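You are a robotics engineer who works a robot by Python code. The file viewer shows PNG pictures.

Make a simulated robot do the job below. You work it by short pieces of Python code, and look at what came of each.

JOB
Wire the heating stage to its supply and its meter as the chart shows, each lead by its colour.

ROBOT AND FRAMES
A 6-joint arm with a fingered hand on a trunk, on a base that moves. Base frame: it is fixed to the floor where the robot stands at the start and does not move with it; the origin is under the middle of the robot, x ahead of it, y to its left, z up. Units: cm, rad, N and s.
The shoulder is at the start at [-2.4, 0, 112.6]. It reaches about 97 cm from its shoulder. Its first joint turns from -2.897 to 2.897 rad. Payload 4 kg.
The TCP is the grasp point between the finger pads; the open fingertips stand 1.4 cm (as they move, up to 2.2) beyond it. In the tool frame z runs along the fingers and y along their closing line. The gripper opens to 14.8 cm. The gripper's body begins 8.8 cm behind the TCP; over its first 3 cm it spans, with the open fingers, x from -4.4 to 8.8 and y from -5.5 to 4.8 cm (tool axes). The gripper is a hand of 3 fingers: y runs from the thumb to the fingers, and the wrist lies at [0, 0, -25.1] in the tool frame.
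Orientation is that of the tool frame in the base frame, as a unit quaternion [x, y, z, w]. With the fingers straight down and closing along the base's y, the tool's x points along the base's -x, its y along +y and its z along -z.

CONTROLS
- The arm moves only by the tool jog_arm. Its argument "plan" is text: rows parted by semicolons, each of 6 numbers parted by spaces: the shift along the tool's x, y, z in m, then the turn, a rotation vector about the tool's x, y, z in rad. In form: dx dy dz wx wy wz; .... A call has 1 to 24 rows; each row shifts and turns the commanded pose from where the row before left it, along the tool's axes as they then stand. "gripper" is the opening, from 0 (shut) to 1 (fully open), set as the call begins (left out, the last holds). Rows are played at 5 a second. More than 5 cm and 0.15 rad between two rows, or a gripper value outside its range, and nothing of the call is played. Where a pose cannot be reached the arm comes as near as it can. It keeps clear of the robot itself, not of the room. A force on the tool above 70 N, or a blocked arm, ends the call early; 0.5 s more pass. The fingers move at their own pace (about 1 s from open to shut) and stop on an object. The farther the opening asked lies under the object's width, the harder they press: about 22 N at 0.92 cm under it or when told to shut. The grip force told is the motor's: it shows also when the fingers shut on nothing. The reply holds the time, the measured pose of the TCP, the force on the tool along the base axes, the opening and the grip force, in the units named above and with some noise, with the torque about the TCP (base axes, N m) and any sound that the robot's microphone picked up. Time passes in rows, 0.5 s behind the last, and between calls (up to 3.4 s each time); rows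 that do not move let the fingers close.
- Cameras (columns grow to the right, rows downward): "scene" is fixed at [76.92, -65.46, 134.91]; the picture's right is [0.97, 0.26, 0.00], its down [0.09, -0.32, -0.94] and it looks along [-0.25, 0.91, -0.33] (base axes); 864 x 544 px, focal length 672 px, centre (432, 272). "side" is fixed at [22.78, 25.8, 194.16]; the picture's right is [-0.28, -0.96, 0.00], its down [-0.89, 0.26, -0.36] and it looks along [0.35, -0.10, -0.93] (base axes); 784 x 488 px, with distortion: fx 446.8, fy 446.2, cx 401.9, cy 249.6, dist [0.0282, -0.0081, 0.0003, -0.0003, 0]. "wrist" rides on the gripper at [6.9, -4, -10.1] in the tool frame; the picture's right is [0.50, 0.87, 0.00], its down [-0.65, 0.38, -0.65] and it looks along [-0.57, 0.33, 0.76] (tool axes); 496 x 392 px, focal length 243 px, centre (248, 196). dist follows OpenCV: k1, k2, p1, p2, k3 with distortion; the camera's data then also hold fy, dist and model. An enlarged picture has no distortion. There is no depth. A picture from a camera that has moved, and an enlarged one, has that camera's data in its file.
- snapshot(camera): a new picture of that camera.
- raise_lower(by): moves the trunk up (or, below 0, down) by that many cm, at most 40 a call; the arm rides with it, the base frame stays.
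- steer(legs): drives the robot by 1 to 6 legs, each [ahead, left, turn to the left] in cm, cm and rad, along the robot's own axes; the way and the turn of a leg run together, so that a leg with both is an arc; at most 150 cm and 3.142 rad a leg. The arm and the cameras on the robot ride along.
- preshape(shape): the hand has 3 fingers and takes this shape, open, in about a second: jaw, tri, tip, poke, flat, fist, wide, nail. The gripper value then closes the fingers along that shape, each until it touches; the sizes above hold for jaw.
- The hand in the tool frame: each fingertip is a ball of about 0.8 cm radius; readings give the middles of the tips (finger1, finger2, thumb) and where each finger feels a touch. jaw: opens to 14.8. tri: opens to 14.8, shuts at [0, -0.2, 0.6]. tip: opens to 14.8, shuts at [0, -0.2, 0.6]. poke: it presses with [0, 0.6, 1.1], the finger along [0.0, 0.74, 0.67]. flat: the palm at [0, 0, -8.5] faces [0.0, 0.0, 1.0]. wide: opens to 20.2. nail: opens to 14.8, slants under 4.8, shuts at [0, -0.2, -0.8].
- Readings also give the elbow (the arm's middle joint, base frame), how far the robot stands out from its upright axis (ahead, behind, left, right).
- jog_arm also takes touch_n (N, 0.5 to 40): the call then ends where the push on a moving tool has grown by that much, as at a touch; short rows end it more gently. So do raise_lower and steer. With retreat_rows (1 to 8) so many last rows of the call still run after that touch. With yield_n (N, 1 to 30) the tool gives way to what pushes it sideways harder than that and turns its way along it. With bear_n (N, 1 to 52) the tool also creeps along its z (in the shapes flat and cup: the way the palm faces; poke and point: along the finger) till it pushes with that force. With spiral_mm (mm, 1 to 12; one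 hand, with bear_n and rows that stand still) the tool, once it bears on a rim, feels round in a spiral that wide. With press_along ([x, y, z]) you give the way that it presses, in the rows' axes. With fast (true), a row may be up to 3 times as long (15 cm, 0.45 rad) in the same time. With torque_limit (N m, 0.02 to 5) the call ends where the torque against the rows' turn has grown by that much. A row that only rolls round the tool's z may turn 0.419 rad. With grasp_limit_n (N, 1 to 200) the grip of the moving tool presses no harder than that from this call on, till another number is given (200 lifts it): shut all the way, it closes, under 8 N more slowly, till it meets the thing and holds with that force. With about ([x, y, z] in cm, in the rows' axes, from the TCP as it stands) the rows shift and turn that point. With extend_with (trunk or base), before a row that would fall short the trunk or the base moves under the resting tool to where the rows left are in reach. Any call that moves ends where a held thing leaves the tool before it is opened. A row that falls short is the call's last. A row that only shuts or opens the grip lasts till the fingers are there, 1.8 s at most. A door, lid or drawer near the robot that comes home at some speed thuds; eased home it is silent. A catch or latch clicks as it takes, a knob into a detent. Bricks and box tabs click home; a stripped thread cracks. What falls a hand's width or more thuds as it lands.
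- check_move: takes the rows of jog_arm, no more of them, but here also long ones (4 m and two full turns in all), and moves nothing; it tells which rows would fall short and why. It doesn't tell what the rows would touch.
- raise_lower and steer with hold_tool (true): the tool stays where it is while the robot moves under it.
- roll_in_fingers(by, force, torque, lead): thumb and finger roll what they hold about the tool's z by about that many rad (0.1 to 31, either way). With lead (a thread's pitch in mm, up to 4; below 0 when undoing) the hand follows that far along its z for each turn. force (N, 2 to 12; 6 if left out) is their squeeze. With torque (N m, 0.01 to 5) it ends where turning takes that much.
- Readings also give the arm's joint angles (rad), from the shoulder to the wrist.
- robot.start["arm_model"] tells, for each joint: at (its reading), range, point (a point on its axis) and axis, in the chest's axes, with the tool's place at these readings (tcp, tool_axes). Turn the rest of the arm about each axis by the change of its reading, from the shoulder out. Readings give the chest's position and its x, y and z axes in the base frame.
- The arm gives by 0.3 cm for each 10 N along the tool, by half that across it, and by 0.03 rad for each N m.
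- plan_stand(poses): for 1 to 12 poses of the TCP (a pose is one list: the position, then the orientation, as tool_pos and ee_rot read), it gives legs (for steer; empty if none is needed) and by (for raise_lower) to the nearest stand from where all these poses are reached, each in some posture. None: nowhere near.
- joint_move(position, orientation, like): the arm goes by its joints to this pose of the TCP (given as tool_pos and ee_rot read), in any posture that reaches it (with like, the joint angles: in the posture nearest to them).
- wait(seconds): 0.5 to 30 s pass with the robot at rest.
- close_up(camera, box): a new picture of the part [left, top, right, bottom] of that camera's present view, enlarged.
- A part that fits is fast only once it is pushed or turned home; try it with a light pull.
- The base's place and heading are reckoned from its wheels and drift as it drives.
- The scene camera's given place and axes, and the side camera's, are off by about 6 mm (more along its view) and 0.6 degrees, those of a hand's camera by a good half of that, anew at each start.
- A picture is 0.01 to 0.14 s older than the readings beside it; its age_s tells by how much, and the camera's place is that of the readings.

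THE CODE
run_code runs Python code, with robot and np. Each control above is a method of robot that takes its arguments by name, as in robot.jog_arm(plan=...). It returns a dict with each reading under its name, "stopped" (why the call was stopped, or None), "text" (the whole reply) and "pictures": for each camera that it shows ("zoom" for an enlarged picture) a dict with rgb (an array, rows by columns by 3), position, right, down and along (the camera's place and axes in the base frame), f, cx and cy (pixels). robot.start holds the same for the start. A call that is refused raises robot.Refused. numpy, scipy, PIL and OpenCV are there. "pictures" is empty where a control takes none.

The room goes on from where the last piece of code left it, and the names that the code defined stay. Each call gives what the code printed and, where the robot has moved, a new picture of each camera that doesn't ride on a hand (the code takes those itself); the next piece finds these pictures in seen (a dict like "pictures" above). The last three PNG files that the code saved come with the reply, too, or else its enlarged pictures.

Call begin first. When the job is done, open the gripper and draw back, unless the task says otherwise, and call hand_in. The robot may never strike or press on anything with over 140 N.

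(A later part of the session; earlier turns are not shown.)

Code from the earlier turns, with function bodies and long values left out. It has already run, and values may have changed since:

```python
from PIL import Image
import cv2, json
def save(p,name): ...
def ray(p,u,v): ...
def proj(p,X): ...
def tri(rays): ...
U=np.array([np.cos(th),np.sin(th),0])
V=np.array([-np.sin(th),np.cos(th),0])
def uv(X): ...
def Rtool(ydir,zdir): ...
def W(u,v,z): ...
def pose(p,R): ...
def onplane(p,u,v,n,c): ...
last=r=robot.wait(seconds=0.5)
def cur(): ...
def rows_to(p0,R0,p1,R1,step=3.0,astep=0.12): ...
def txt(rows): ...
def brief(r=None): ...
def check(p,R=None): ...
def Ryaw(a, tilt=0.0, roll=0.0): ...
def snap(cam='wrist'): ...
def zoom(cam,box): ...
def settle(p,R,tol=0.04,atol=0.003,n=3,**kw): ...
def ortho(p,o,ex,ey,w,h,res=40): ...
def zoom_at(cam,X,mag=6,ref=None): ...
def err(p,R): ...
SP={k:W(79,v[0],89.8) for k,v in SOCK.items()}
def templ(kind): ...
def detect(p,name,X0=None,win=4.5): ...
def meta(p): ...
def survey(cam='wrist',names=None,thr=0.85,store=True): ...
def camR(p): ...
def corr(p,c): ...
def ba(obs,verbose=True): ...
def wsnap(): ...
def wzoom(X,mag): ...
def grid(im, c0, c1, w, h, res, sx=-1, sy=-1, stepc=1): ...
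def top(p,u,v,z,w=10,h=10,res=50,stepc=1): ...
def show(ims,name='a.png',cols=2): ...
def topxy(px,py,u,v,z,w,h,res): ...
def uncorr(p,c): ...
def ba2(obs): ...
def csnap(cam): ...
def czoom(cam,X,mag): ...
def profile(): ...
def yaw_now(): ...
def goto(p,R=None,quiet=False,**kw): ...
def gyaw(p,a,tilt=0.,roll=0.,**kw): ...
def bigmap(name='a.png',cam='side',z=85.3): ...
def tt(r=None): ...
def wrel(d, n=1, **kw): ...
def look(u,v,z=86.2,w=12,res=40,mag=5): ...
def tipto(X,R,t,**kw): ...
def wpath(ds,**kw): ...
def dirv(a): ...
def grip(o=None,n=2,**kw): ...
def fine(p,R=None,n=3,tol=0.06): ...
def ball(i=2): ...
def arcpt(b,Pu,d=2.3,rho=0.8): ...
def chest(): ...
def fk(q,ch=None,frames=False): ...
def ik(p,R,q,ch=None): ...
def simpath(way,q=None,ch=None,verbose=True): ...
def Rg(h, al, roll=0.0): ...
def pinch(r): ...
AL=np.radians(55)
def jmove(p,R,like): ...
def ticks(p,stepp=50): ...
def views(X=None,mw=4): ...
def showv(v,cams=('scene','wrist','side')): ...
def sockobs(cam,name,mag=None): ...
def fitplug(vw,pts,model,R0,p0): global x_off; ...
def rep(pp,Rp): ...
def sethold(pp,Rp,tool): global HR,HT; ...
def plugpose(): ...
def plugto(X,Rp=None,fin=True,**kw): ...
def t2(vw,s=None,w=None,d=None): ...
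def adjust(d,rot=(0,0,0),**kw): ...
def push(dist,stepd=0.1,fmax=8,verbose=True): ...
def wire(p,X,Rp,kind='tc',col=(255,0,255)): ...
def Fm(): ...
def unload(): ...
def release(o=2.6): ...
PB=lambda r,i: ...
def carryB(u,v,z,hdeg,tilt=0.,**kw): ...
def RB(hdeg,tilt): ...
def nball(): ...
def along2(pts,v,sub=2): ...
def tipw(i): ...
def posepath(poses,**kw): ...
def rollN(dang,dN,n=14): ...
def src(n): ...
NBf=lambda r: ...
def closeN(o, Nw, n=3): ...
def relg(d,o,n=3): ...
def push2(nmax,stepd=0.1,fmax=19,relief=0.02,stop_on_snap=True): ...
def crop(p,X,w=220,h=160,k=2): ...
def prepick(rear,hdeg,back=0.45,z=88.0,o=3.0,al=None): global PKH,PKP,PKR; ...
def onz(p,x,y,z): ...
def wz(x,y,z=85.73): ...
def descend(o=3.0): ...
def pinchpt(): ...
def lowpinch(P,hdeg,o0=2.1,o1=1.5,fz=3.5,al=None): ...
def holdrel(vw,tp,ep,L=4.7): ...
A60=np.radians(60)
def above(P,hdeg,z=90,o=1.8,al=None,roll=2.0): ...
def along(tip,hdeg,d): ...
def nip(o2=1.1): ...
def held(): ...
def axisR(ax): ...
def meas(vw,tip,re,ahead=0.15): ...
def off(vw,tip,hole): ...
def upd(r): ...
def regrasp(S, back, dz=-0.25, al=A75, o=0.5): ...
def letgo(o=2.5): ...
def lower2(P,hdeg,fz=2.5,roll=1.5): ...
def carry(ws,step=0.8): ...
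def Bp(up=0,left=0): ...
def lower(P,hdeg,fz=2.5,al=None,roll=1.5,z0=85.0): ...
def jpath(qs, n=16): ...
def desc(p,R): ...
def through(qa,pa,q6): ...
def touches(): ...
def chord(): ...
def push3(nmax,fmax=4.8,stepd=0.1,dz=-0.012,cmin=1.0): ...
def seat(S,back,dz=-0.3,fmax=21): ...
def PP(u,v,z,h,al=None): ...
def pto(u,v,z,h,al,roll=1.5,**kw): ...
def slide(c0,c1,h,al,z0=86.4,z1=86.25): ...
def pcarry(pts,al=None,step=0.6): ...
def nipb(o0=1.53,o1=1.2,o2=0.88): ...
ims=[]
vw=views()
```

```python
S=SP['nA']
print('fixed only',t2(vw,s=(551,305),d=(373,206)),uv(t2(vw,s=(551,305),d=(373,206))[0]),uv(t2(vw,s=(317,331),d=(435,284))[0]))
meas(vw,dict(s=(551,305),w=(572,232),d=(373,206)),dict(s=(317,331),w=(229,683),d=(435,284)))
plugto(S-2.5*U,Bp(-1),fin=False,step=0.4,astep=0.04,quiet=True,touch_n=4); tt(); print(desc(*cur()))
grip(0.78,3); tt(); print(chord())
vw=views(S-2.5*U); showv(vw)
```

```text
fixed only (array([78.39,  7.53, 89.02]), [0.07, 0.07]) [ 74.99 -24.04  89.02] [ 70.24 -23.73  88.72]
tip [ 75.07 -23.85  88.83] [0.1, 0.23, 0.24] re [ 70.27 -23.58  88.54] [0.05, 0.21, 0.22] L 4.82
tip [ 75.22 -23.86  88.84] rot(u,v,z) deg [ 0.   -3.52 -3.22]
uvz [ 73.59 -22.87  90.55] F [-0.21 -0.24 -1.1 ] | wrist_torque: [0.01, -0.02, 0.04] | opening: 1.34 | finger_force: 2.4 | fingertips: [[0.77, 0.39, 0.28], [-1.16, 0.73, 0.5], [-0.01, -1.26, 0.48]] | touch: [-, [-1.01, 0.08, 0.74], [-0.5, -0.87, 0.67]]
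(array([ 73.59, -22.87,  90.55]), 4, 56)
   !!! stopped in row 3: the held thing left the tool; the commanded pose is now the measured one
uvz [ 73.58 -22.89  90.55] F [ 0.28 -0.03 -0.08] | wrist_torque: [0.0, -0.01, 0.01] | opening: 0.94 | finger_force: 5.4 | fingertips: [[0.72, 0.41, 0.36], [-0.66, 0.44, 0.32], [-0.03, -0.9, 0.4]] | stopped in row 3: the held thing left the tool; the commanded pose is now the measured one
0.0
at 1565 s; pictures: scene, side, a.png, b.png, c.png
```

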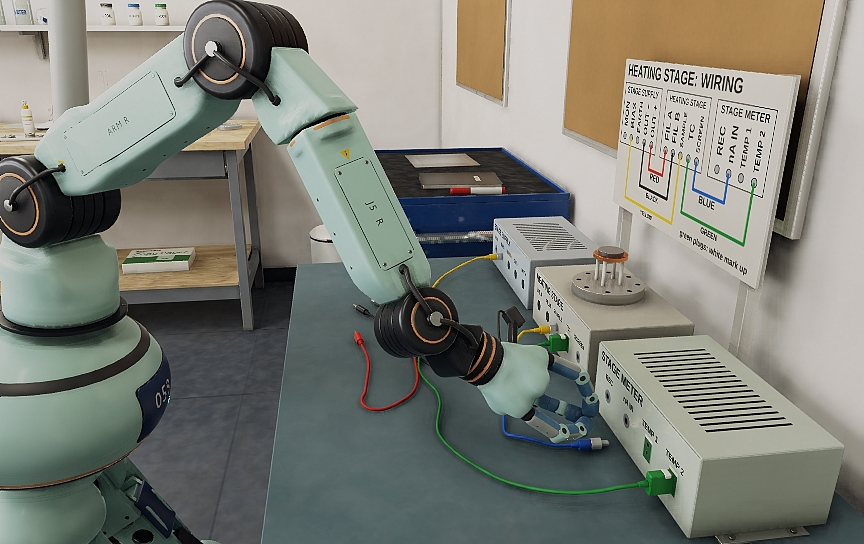

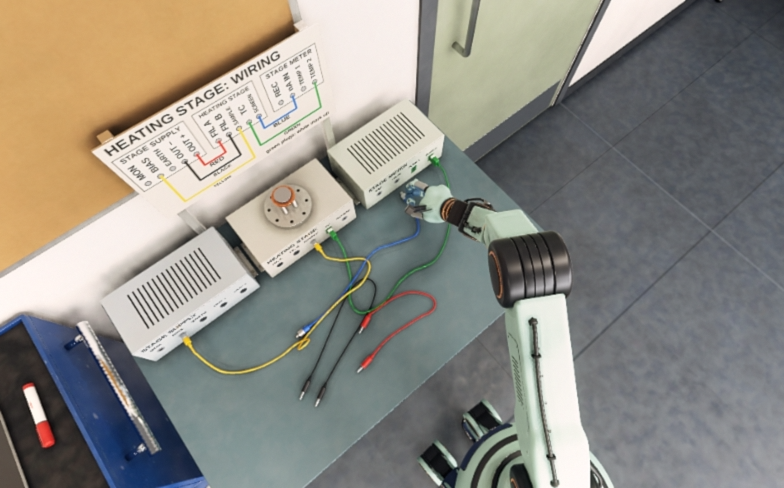

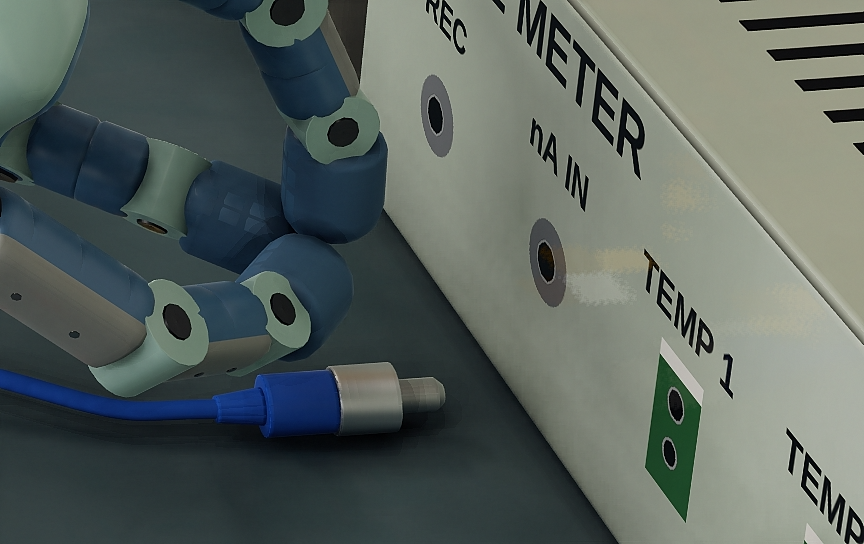

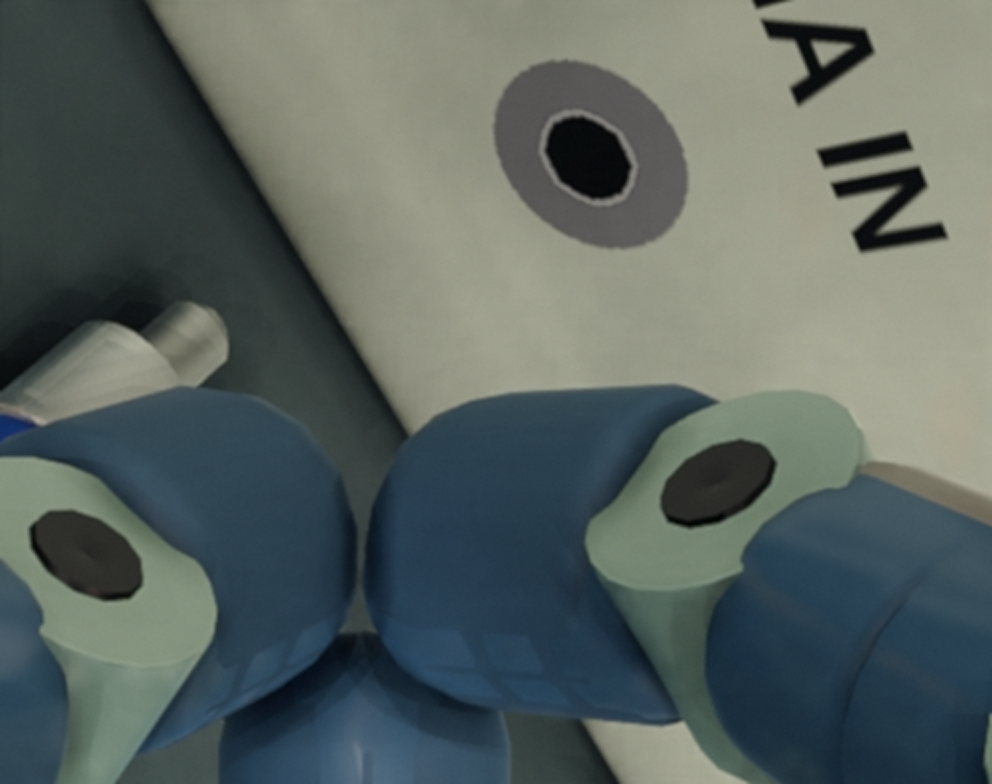

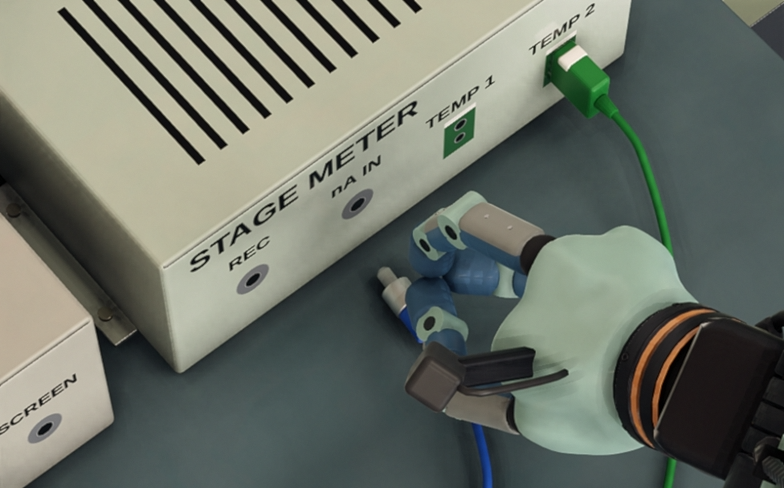

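```python
def NF():
    ft=np.array(last['fingertips']); return round(float(np.linalg.norm(ft[1]-ft[2])),2)
def pan(p,x,y,u):
    o,d=ray(p,x,y); o=uv(o); d=W(*uv(d*100))/100 if False else d
    o_,d_=np.array(o),np.array([d@U,d@V,d[2]]); return np.round(o_+d_*(u-o_[0])/d_[0],2)
print('socket wrist',pan(vw['wrist'],589/2,157/2,79.59),'scene',pan(vw['scene'],546,262,79.59),'side',pan(vw['side'],357,204,79.59))
t=onz(vw['scene'],444,393,85.72); r_=onz(vw['scene'],214,408,85.66); print(t,r_,onz(vw['side'],383,270,85.72),wz(205,325,85.72))
hd=np.degrees(np.arctan2(*(t-r_)[[1,0]])); print(hd)
wrel((-1,0,0),2)
grip(2.8,2); grip(1.85,4)
P=along(wz(205,325,85.72),hd,3.15); print(P)
pto(*P,87.9,hd,AL,step=0.5,astep=0.04,touch_n=4)
vw=views(W(*P,85.7),3); showv(vw)
```

```text
socket wrist [ 79.59 -22.62  88.6 ] scene [ 79.59 -23.17  88.8 ] side [ 79.59 -23.14  88.89]
[ 77.66 -23.07  85.72] [ 72.72 -22.78  85.66] [ 77.62 -23.05  85.72] [ 77.34 -22.29  85.72]
-3.3450231291313224
[ 74.2 -22.1]
   pinch [ 74.13 -22.09  87.8 ] F [0.38 0.38 0.4 ] []
at 1570 s; pictures: scene, side, a.png, b.png, c.png
```

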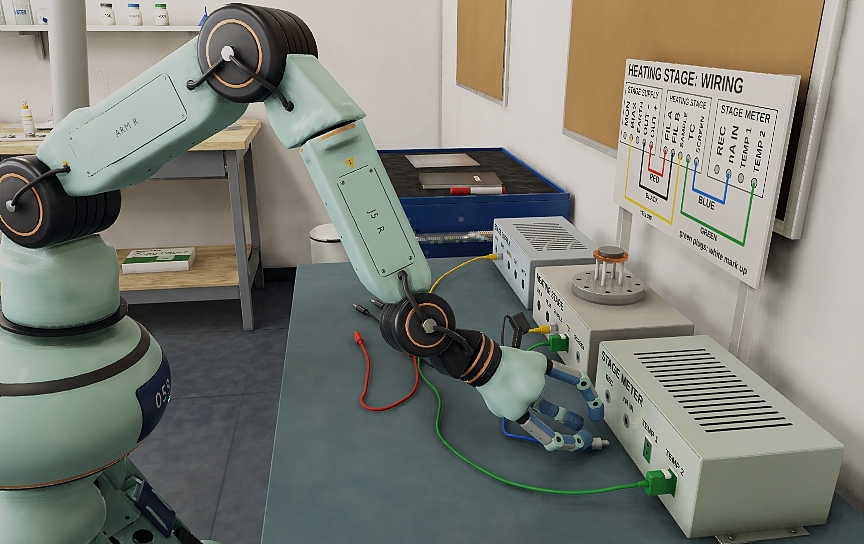

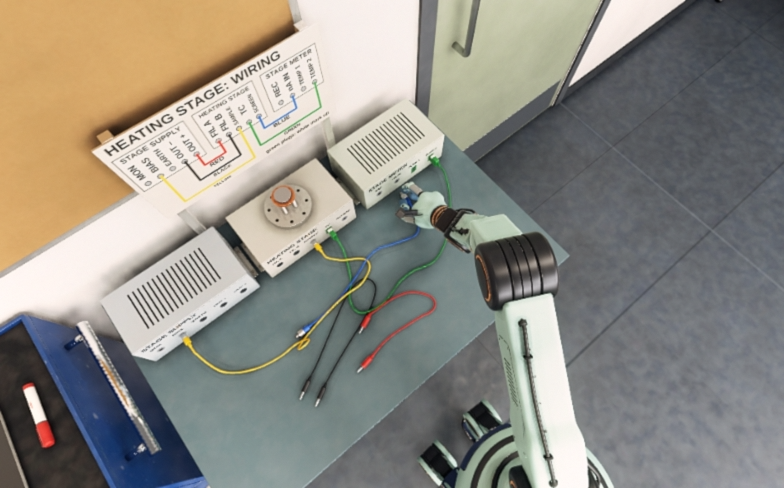

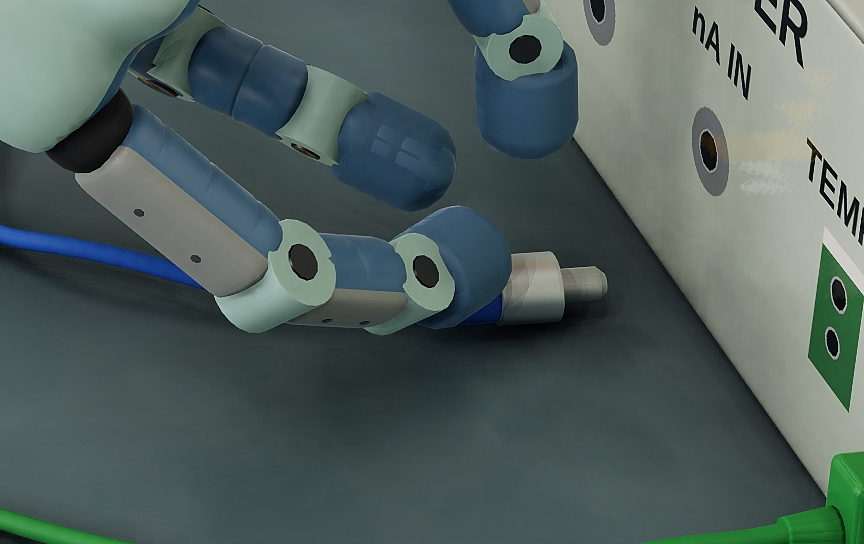

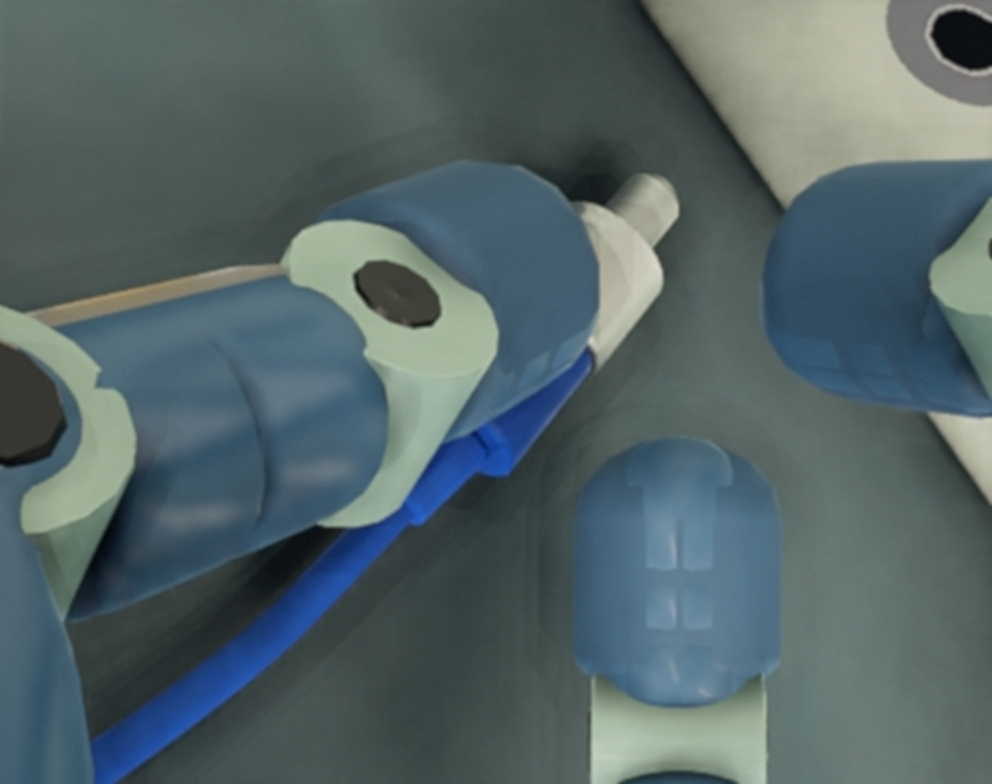

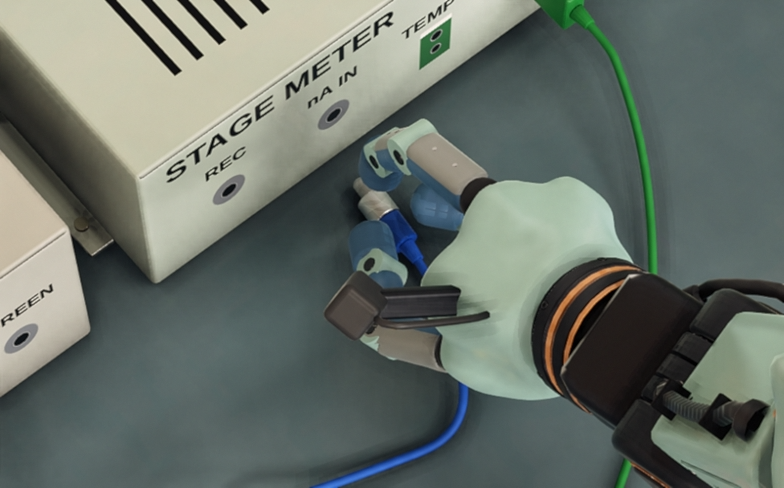

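```python
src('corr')
t=wz(660,192,85.72); r_=wz(405,508,85.66); print(t,r_,np.degrees(np.arctan2(*(t-r_)[[1,0]])))
OFS=np.array([-0.2,0.6,0.0])
SP0={k:v.copy() for k,v in SP.items()}
def _sh(p,cam):
    if cam!='wrist':
        p=dict(p); p['position']=np.array(p['position'],float)+W(*OFS)
    return p
_czoom,_csnap=czoom,csnap
def czoom(cam,X,mag): return _sh(_czoom(cam,X-(W(*OFS) if cam!='wrist' else 0),mag),cam)
def csnap(cam): return _sh(_csnap(cam),cam)
for k in SP: SP[k]=SP0[k]+W(*OFS)
v2=views(W(*P,85.7),3); print(onz(v2['side'],357,181,85.72),onz(v2['scene'],606,281,85.72))
P=along(t,hd,3.15); print(P)
lower(P,hd); print(NF())
relg((0,0,-0.05),1.45,2); print('chord',chord(),'NF',NF())
```

```text
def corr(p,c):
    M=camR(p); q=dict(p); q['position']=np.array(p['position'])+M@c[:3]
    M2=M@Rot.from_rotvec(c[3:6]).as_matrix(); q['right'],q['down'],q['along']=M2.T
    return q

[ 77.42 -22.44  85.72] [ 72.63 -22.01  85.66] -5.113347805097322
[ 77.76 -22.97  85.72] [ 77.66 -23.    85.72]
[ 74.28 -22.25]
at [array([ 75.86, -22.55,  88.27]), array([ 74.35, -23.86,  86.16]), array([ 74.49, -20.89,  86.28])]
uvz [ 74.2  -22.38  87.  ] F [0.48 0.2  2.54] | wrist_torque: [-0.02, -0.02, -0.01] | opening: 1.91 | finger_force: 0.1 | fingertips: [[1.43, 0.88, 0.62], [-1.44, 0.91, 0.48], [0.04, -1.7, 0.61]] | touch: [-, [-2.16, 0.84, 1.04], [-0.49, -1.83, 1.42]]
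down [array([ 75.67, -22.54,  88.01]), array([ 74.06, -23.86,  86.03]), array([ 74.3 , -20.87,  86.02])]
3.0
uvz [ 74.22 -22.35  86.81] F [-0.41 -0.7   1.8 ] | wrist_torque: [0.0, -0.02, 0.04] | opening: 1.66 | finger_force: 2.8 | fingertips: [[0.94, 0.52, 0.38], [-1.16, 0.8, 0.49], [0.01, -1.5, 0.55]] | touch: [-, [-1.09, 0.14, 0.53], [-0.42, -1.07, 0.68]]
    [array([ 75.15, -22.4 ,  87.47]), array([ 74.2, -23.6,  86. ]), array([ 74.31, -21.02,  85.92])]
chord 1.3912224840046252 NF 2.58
at 1580 s; pictures: scene, side, 2488_zoom.png, 2490_zoom.png, 2492_zoom.png
```

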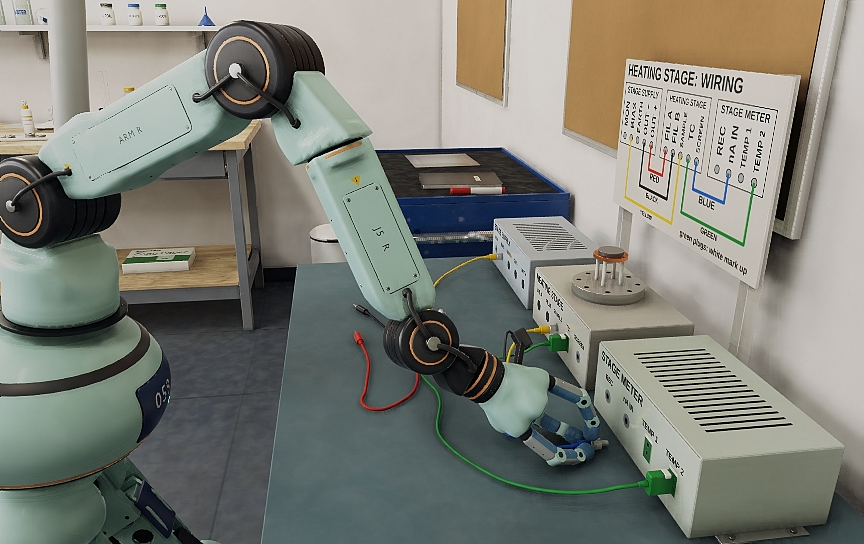

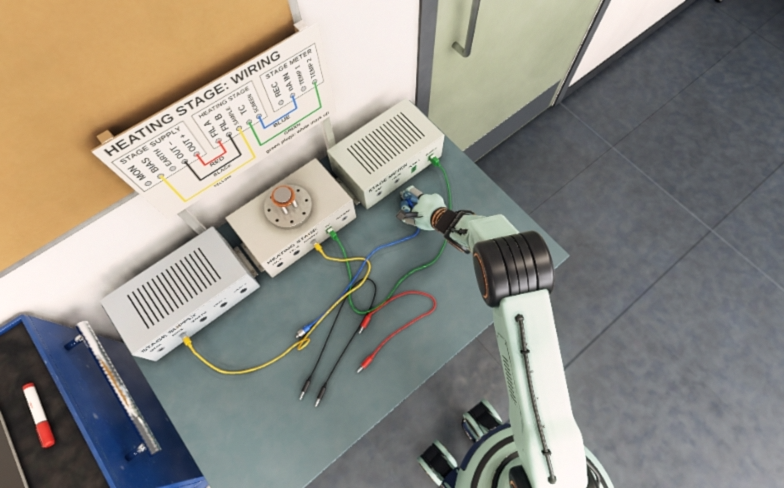

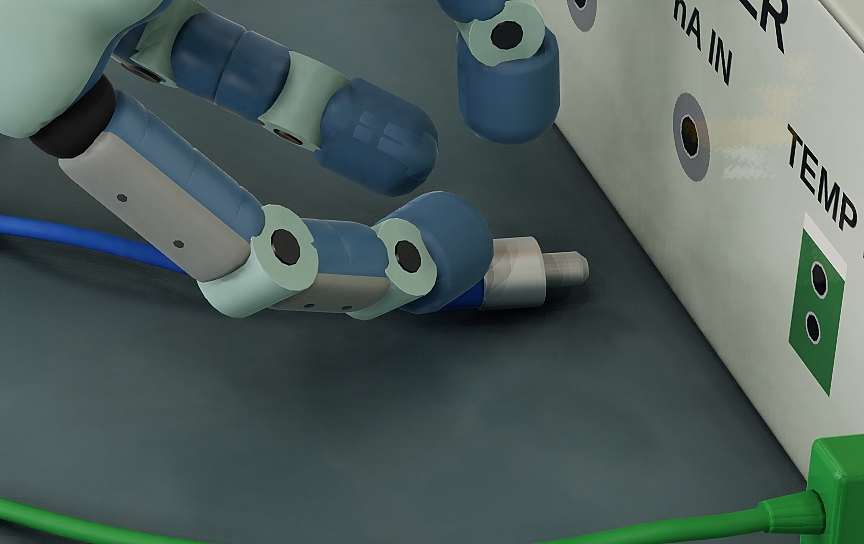

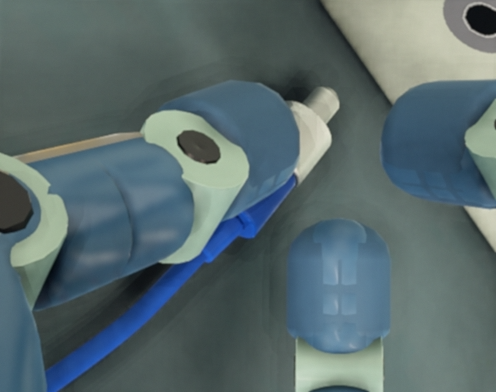

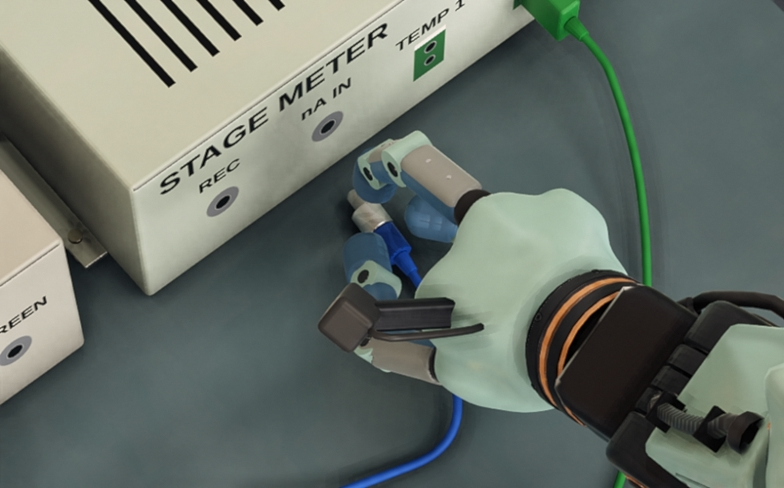

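```python
def st(): print('chord %.2f NF %.2f ff'%(chord(),NF()),last['finger_force'],'f1',last['fingertips'][0],[l for l in last['text'].split('\n') if l.startswith('touch')])
wrel((0,0,0.5),4); st()
wrel((0,0,0.7),4); st()
grip(1.12,3); st()
wrel((-0.8,0,2.0),6); st()
vw=views(); showv(vw)
```

```text
chord 1.22 NF 2.41 ff 2.3 f1 [0.94, 0.52, 0.38] ['touch: [-, [-1.03, 0.09, 0.69], [-0.47, -0.98, 0.54]]']
chord 1.20 NF 2.49 ff 2.2 f1 [0.94, 0.52, 0.38] ['touch: [-, [-1.09, 0.07, 0.69], [-0.49, -0.97, 0.62]]']
chord 1.43 NF 2.48 ff 2.9 f1 [0.72, 0.44, 0.43] ['touch: [-, [-1.1, 0.23, 0.7], [-0.42, -1.03, 0.71]]']
chord 1.29 NF 2.48 ff 2.0 f1 [0.82, 0.49, 0.4] ['touch: [-, [-1.11, 0.15, 0.74], [-0.47, -0.97, 0.76]]']
at 1585 s; pictures: scene, side, a.png, b.png, c.png
```

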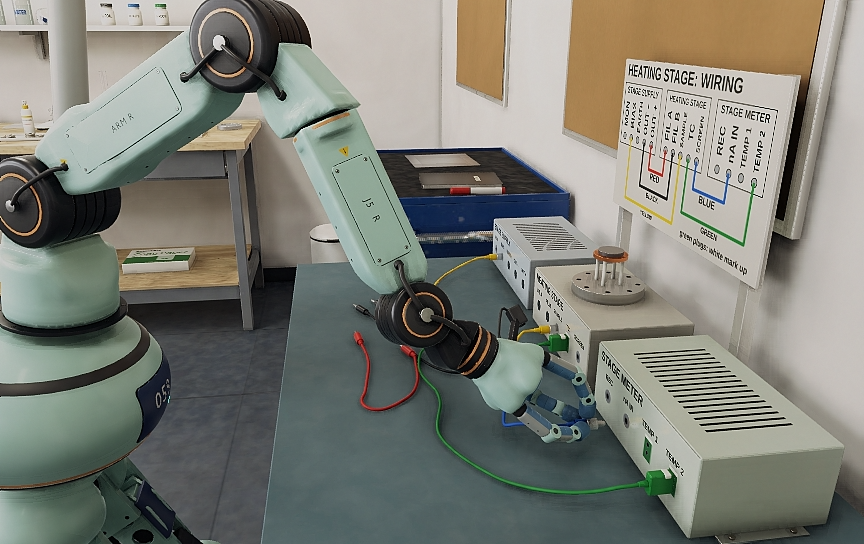

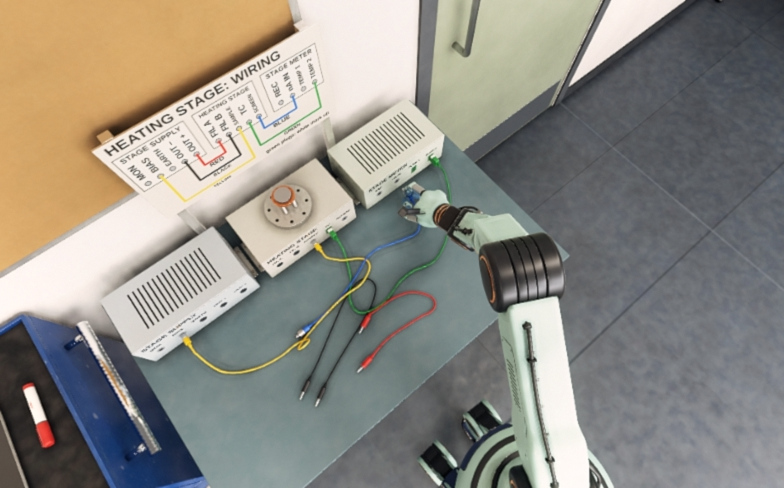

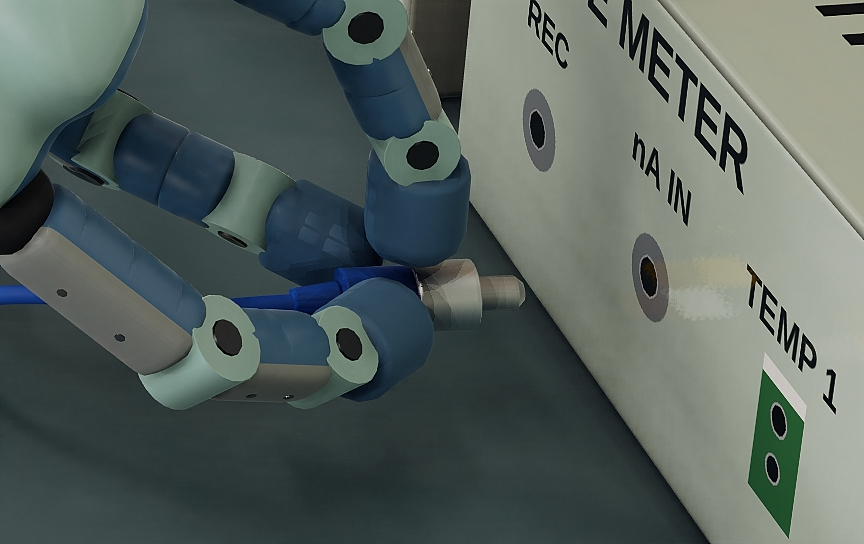

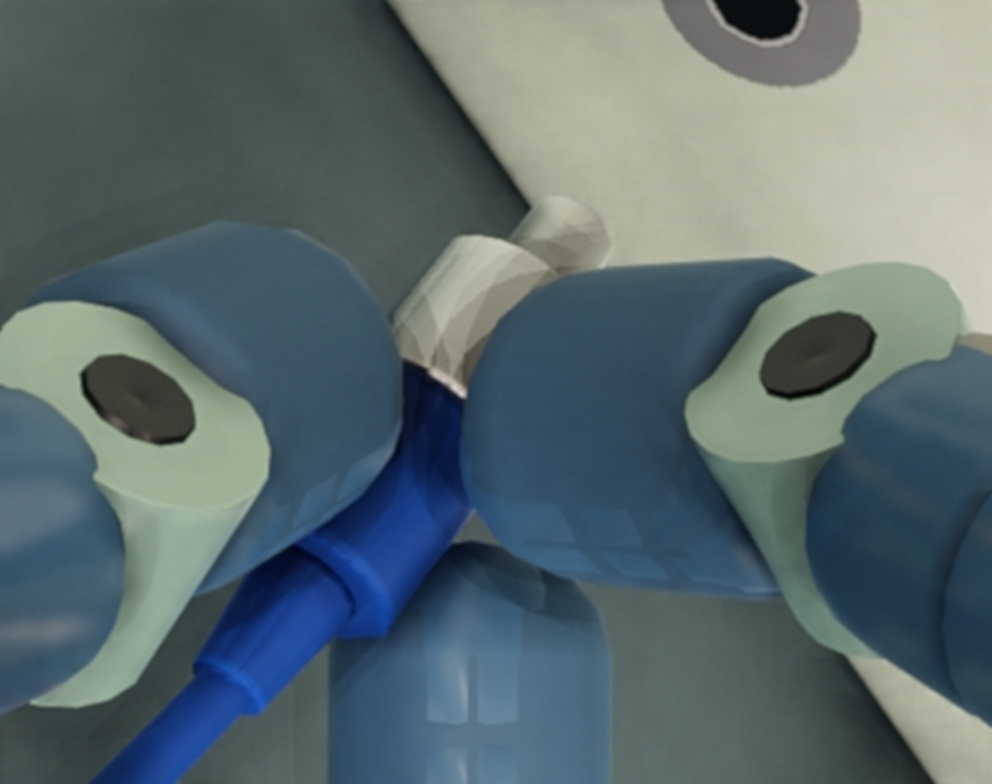

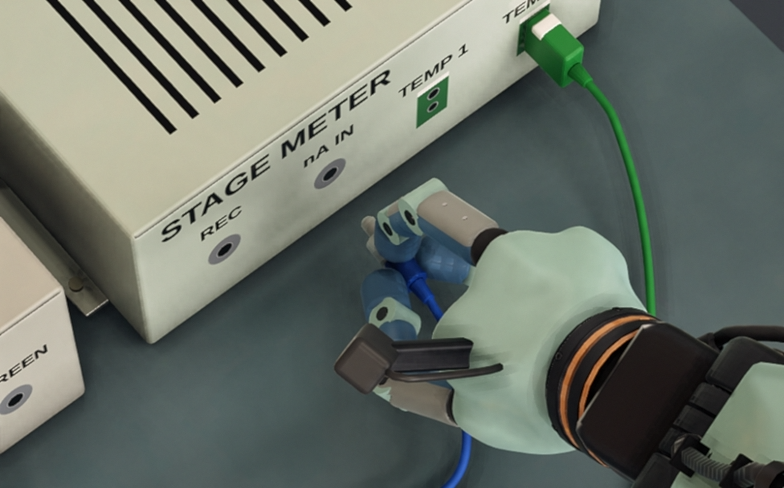

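```python
S=SP['nA']
meas(vw,dict(s=(523,291),w=(578,226),d=(366,220)),dict(s=(292,299),w=(228,686),d=(423,293)))
print('pinch',(tipw(1)+tipw(2))/2)
plugto(S-2.0*U,Bp(-1),fin=False,step=0.4,astep=0.04,quiet=True,touch_n=4)
plugto(S-0.7*U,Bp(-1),step=0.25,astep=0.04,quiet=True,touch_n=3); tt(); st(); print(desc(*cur()))
vw=views(S-1.5*U); showv(vw)
```

```text
tip [ 76.69 -22.47  88.68] [0.03, 0.09, 0.1] re [ 72.   -22.04  88.74] [0.14, 0.11, 0.21] L 4.71
tip [ 76.84 -22.48  88.68] rot(u,v,z) deg [ 0.    0.63 -5.16]
pinch [ 73.64 -22.27  89.2 ]
uvz [ 75.55 -22.68  90.11] F [ 0.58 -0.68  0.8 ] | wrist_torque: [0.02, -0.02, 0.03] | opening: 1.18 | finger_force: 1.5 | fingertips: [[0.88, 0.46, 0.53], [-1.19, 0.82, 0.61], [-0.03, -1.46, 0.58]] | touch: [-, [-1.04, 0.07, 0.8], [-0.51, -0.97, 0.72]]
chord 1.17 NF 2.56 ff 1.5 f1 [0.88, 0.46, 0.53] ['touch: [-, [-1.04, 0.07, 0.8], [-0.51, -0.97, 0.72]]']
(array([ 75.55, -22.68,  90.11]), 3, 55)
at 1591 s; pictures: scene, side, a.png, b.png, c.png
```

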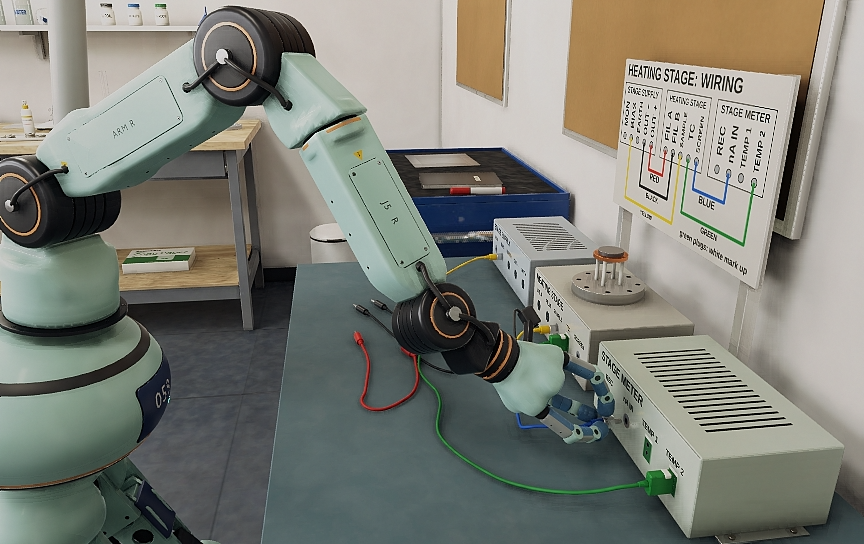

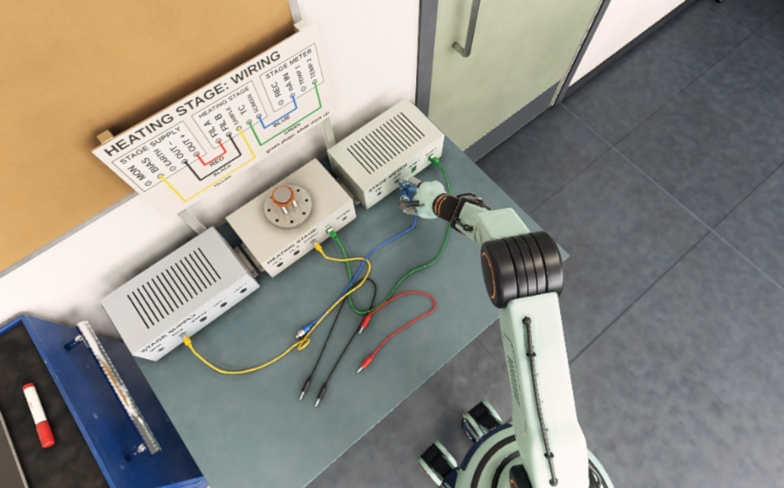

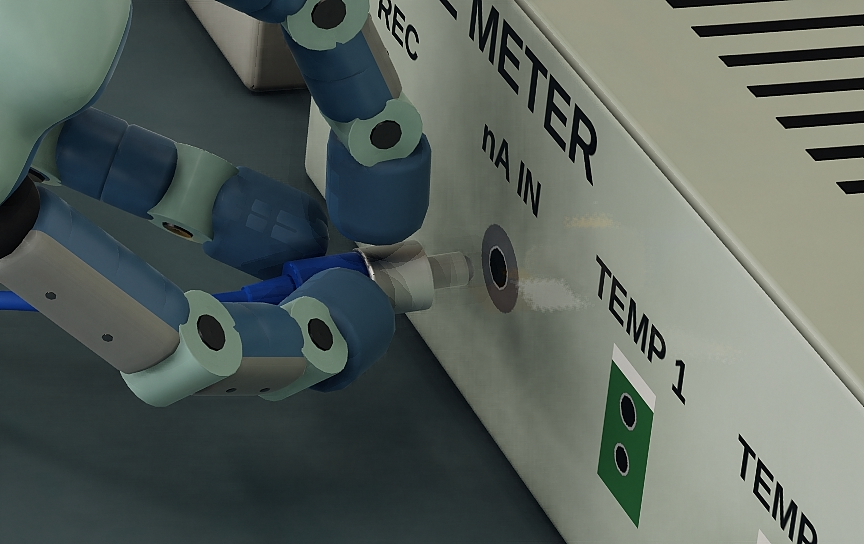

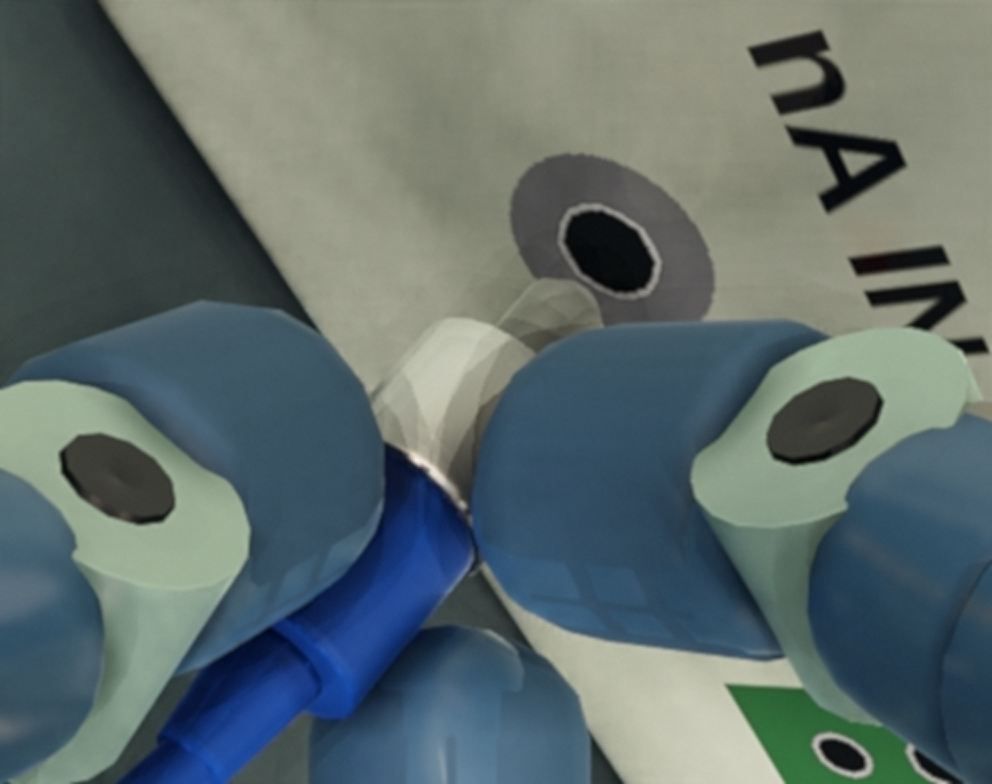

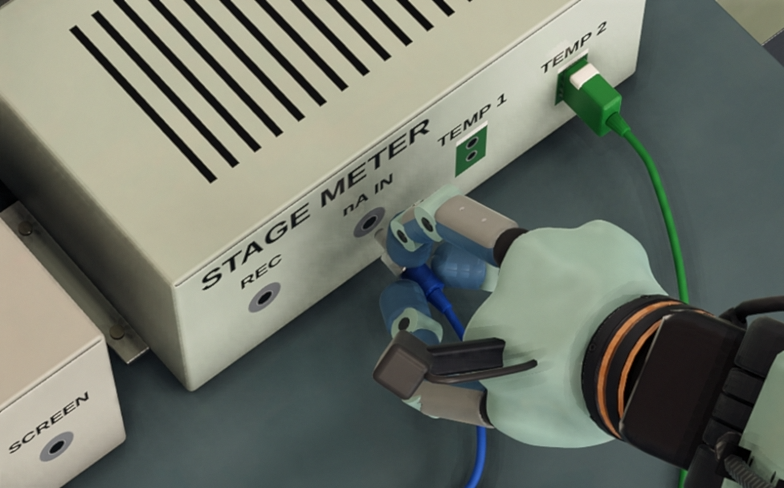

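```python
d=off(vw,dict(s=(470,268),w=(565,308)),dict(s=(498,268),w=(610,251)))
meas(vw,dict(s=(470,268),w=(565,308)),dict(s=(243,294),w=(190,757)))
wrel((max(d[0]-0.2,0),d[1],d[2]),3); st()
vw=views(S-1.5*U); showv(vw)
```

```text
tip [ 78.8  -22.58  88.9 ] hole [ 79.46 -22.58  88.89] off [ 0.66  0.   -0.01]
tip [ 78.8  -22.58  88.9 ] [0.05, 0.05] re [ 73.96 -22.51  88.71] [0.09, 0.09] L 4.85
tip [ 78.95 -22.58  88.91] rot(u,v,z) deg [ 0.   -2.36 -0.82]
chord 1.05 NF 2.35 ff 1.3 f1 [0.81, 0.47, 0.43] ['touch: [-, [-0.97, 0.04, 0.75], [-0.5, -0.89, 0.66]]']
at 1592 s; pictures: scene, side, a.png, b.png, c.png
```

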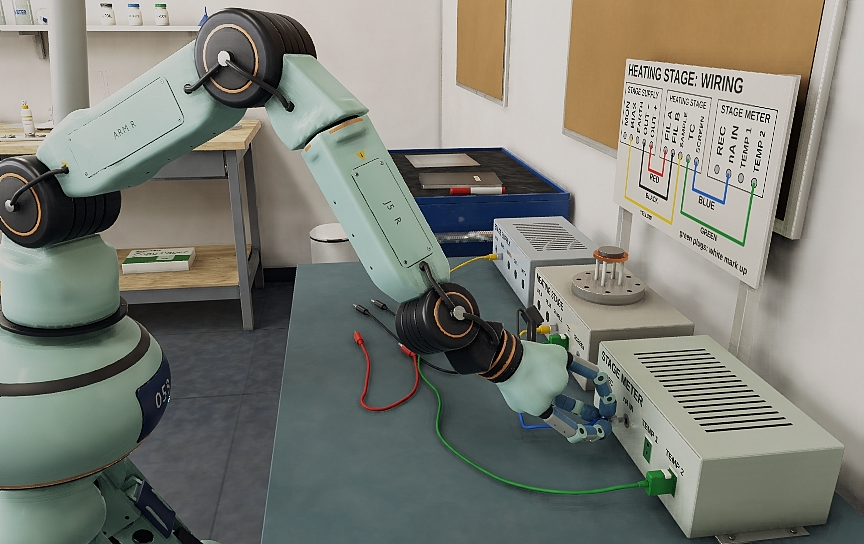

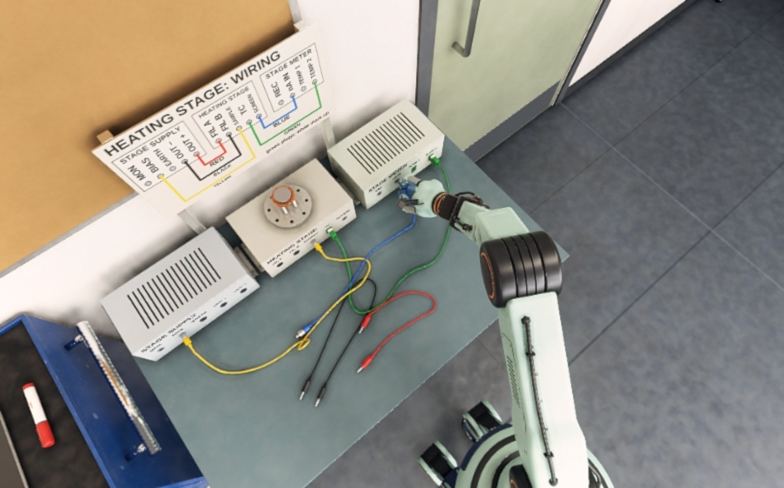

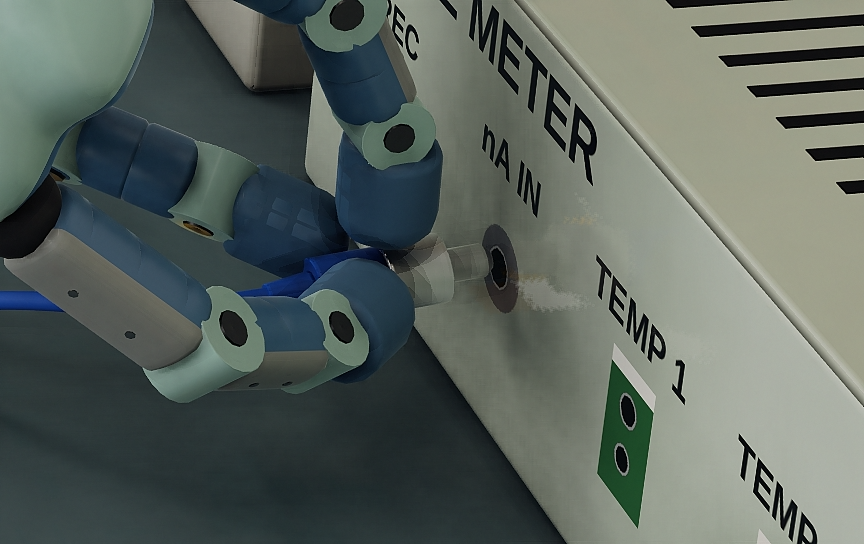

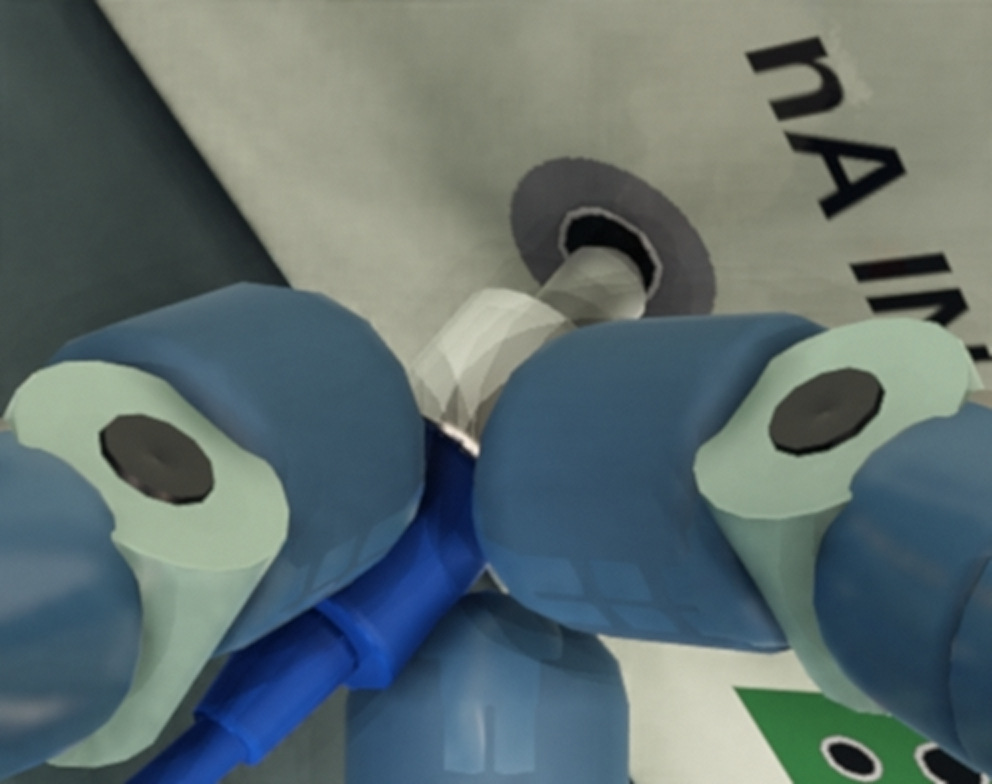

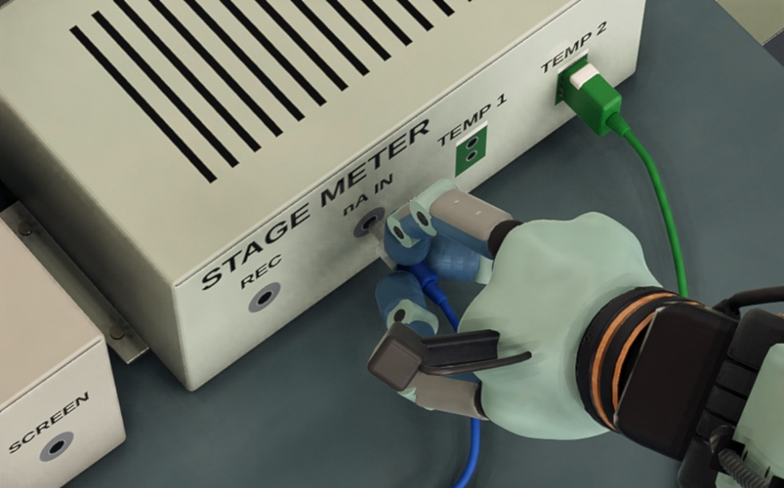

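```python
wrel((-2.5,0,-0.3),5); st()
wrel((-2.5,0,-2.2),6); st(); tt()
X=W(60,-24,85.3)
pz=czoom('side',X,4); sc=czoom('scene',X,3)
show([top(pz,60,-24,85.23,20,16,40),top(sc,60,-24,85.23,20,16,40)],'a.png')
```

```text
chord 1.15 NF 2.54 ff 0.4 f1 [0.94, 0.56, 0.58] ['touch: [-, [-1.08, 0.05, 0.85], [-0.48, -0.91, 0.66]]']
chord 1.25 NF 2.54 ff 0.4 f1 [1.01, 0.61, 0.52] ['touch: [-, [-1.14, 0.12, 0.79], [-0.51, -0.96, 0.71]]']
uvz [ 70.85 -22.64  87.69] F [-0.33  0.25 -0.3 ] | wrist_torque: [0.0, -0.02, -0.02] | opening: 1.15 | finger_force: 0.4 | fingertips: [[1.01, 0.61, 0.52], [-1.23, 0.78, 0.58], [0.08, -1.4, 0.56]] | touch: [-, [-1.14, 0.12, 0.79], [-0.51, -0.96, 0.71]]
at 1595 s; pictures: scene, side, a.png
```

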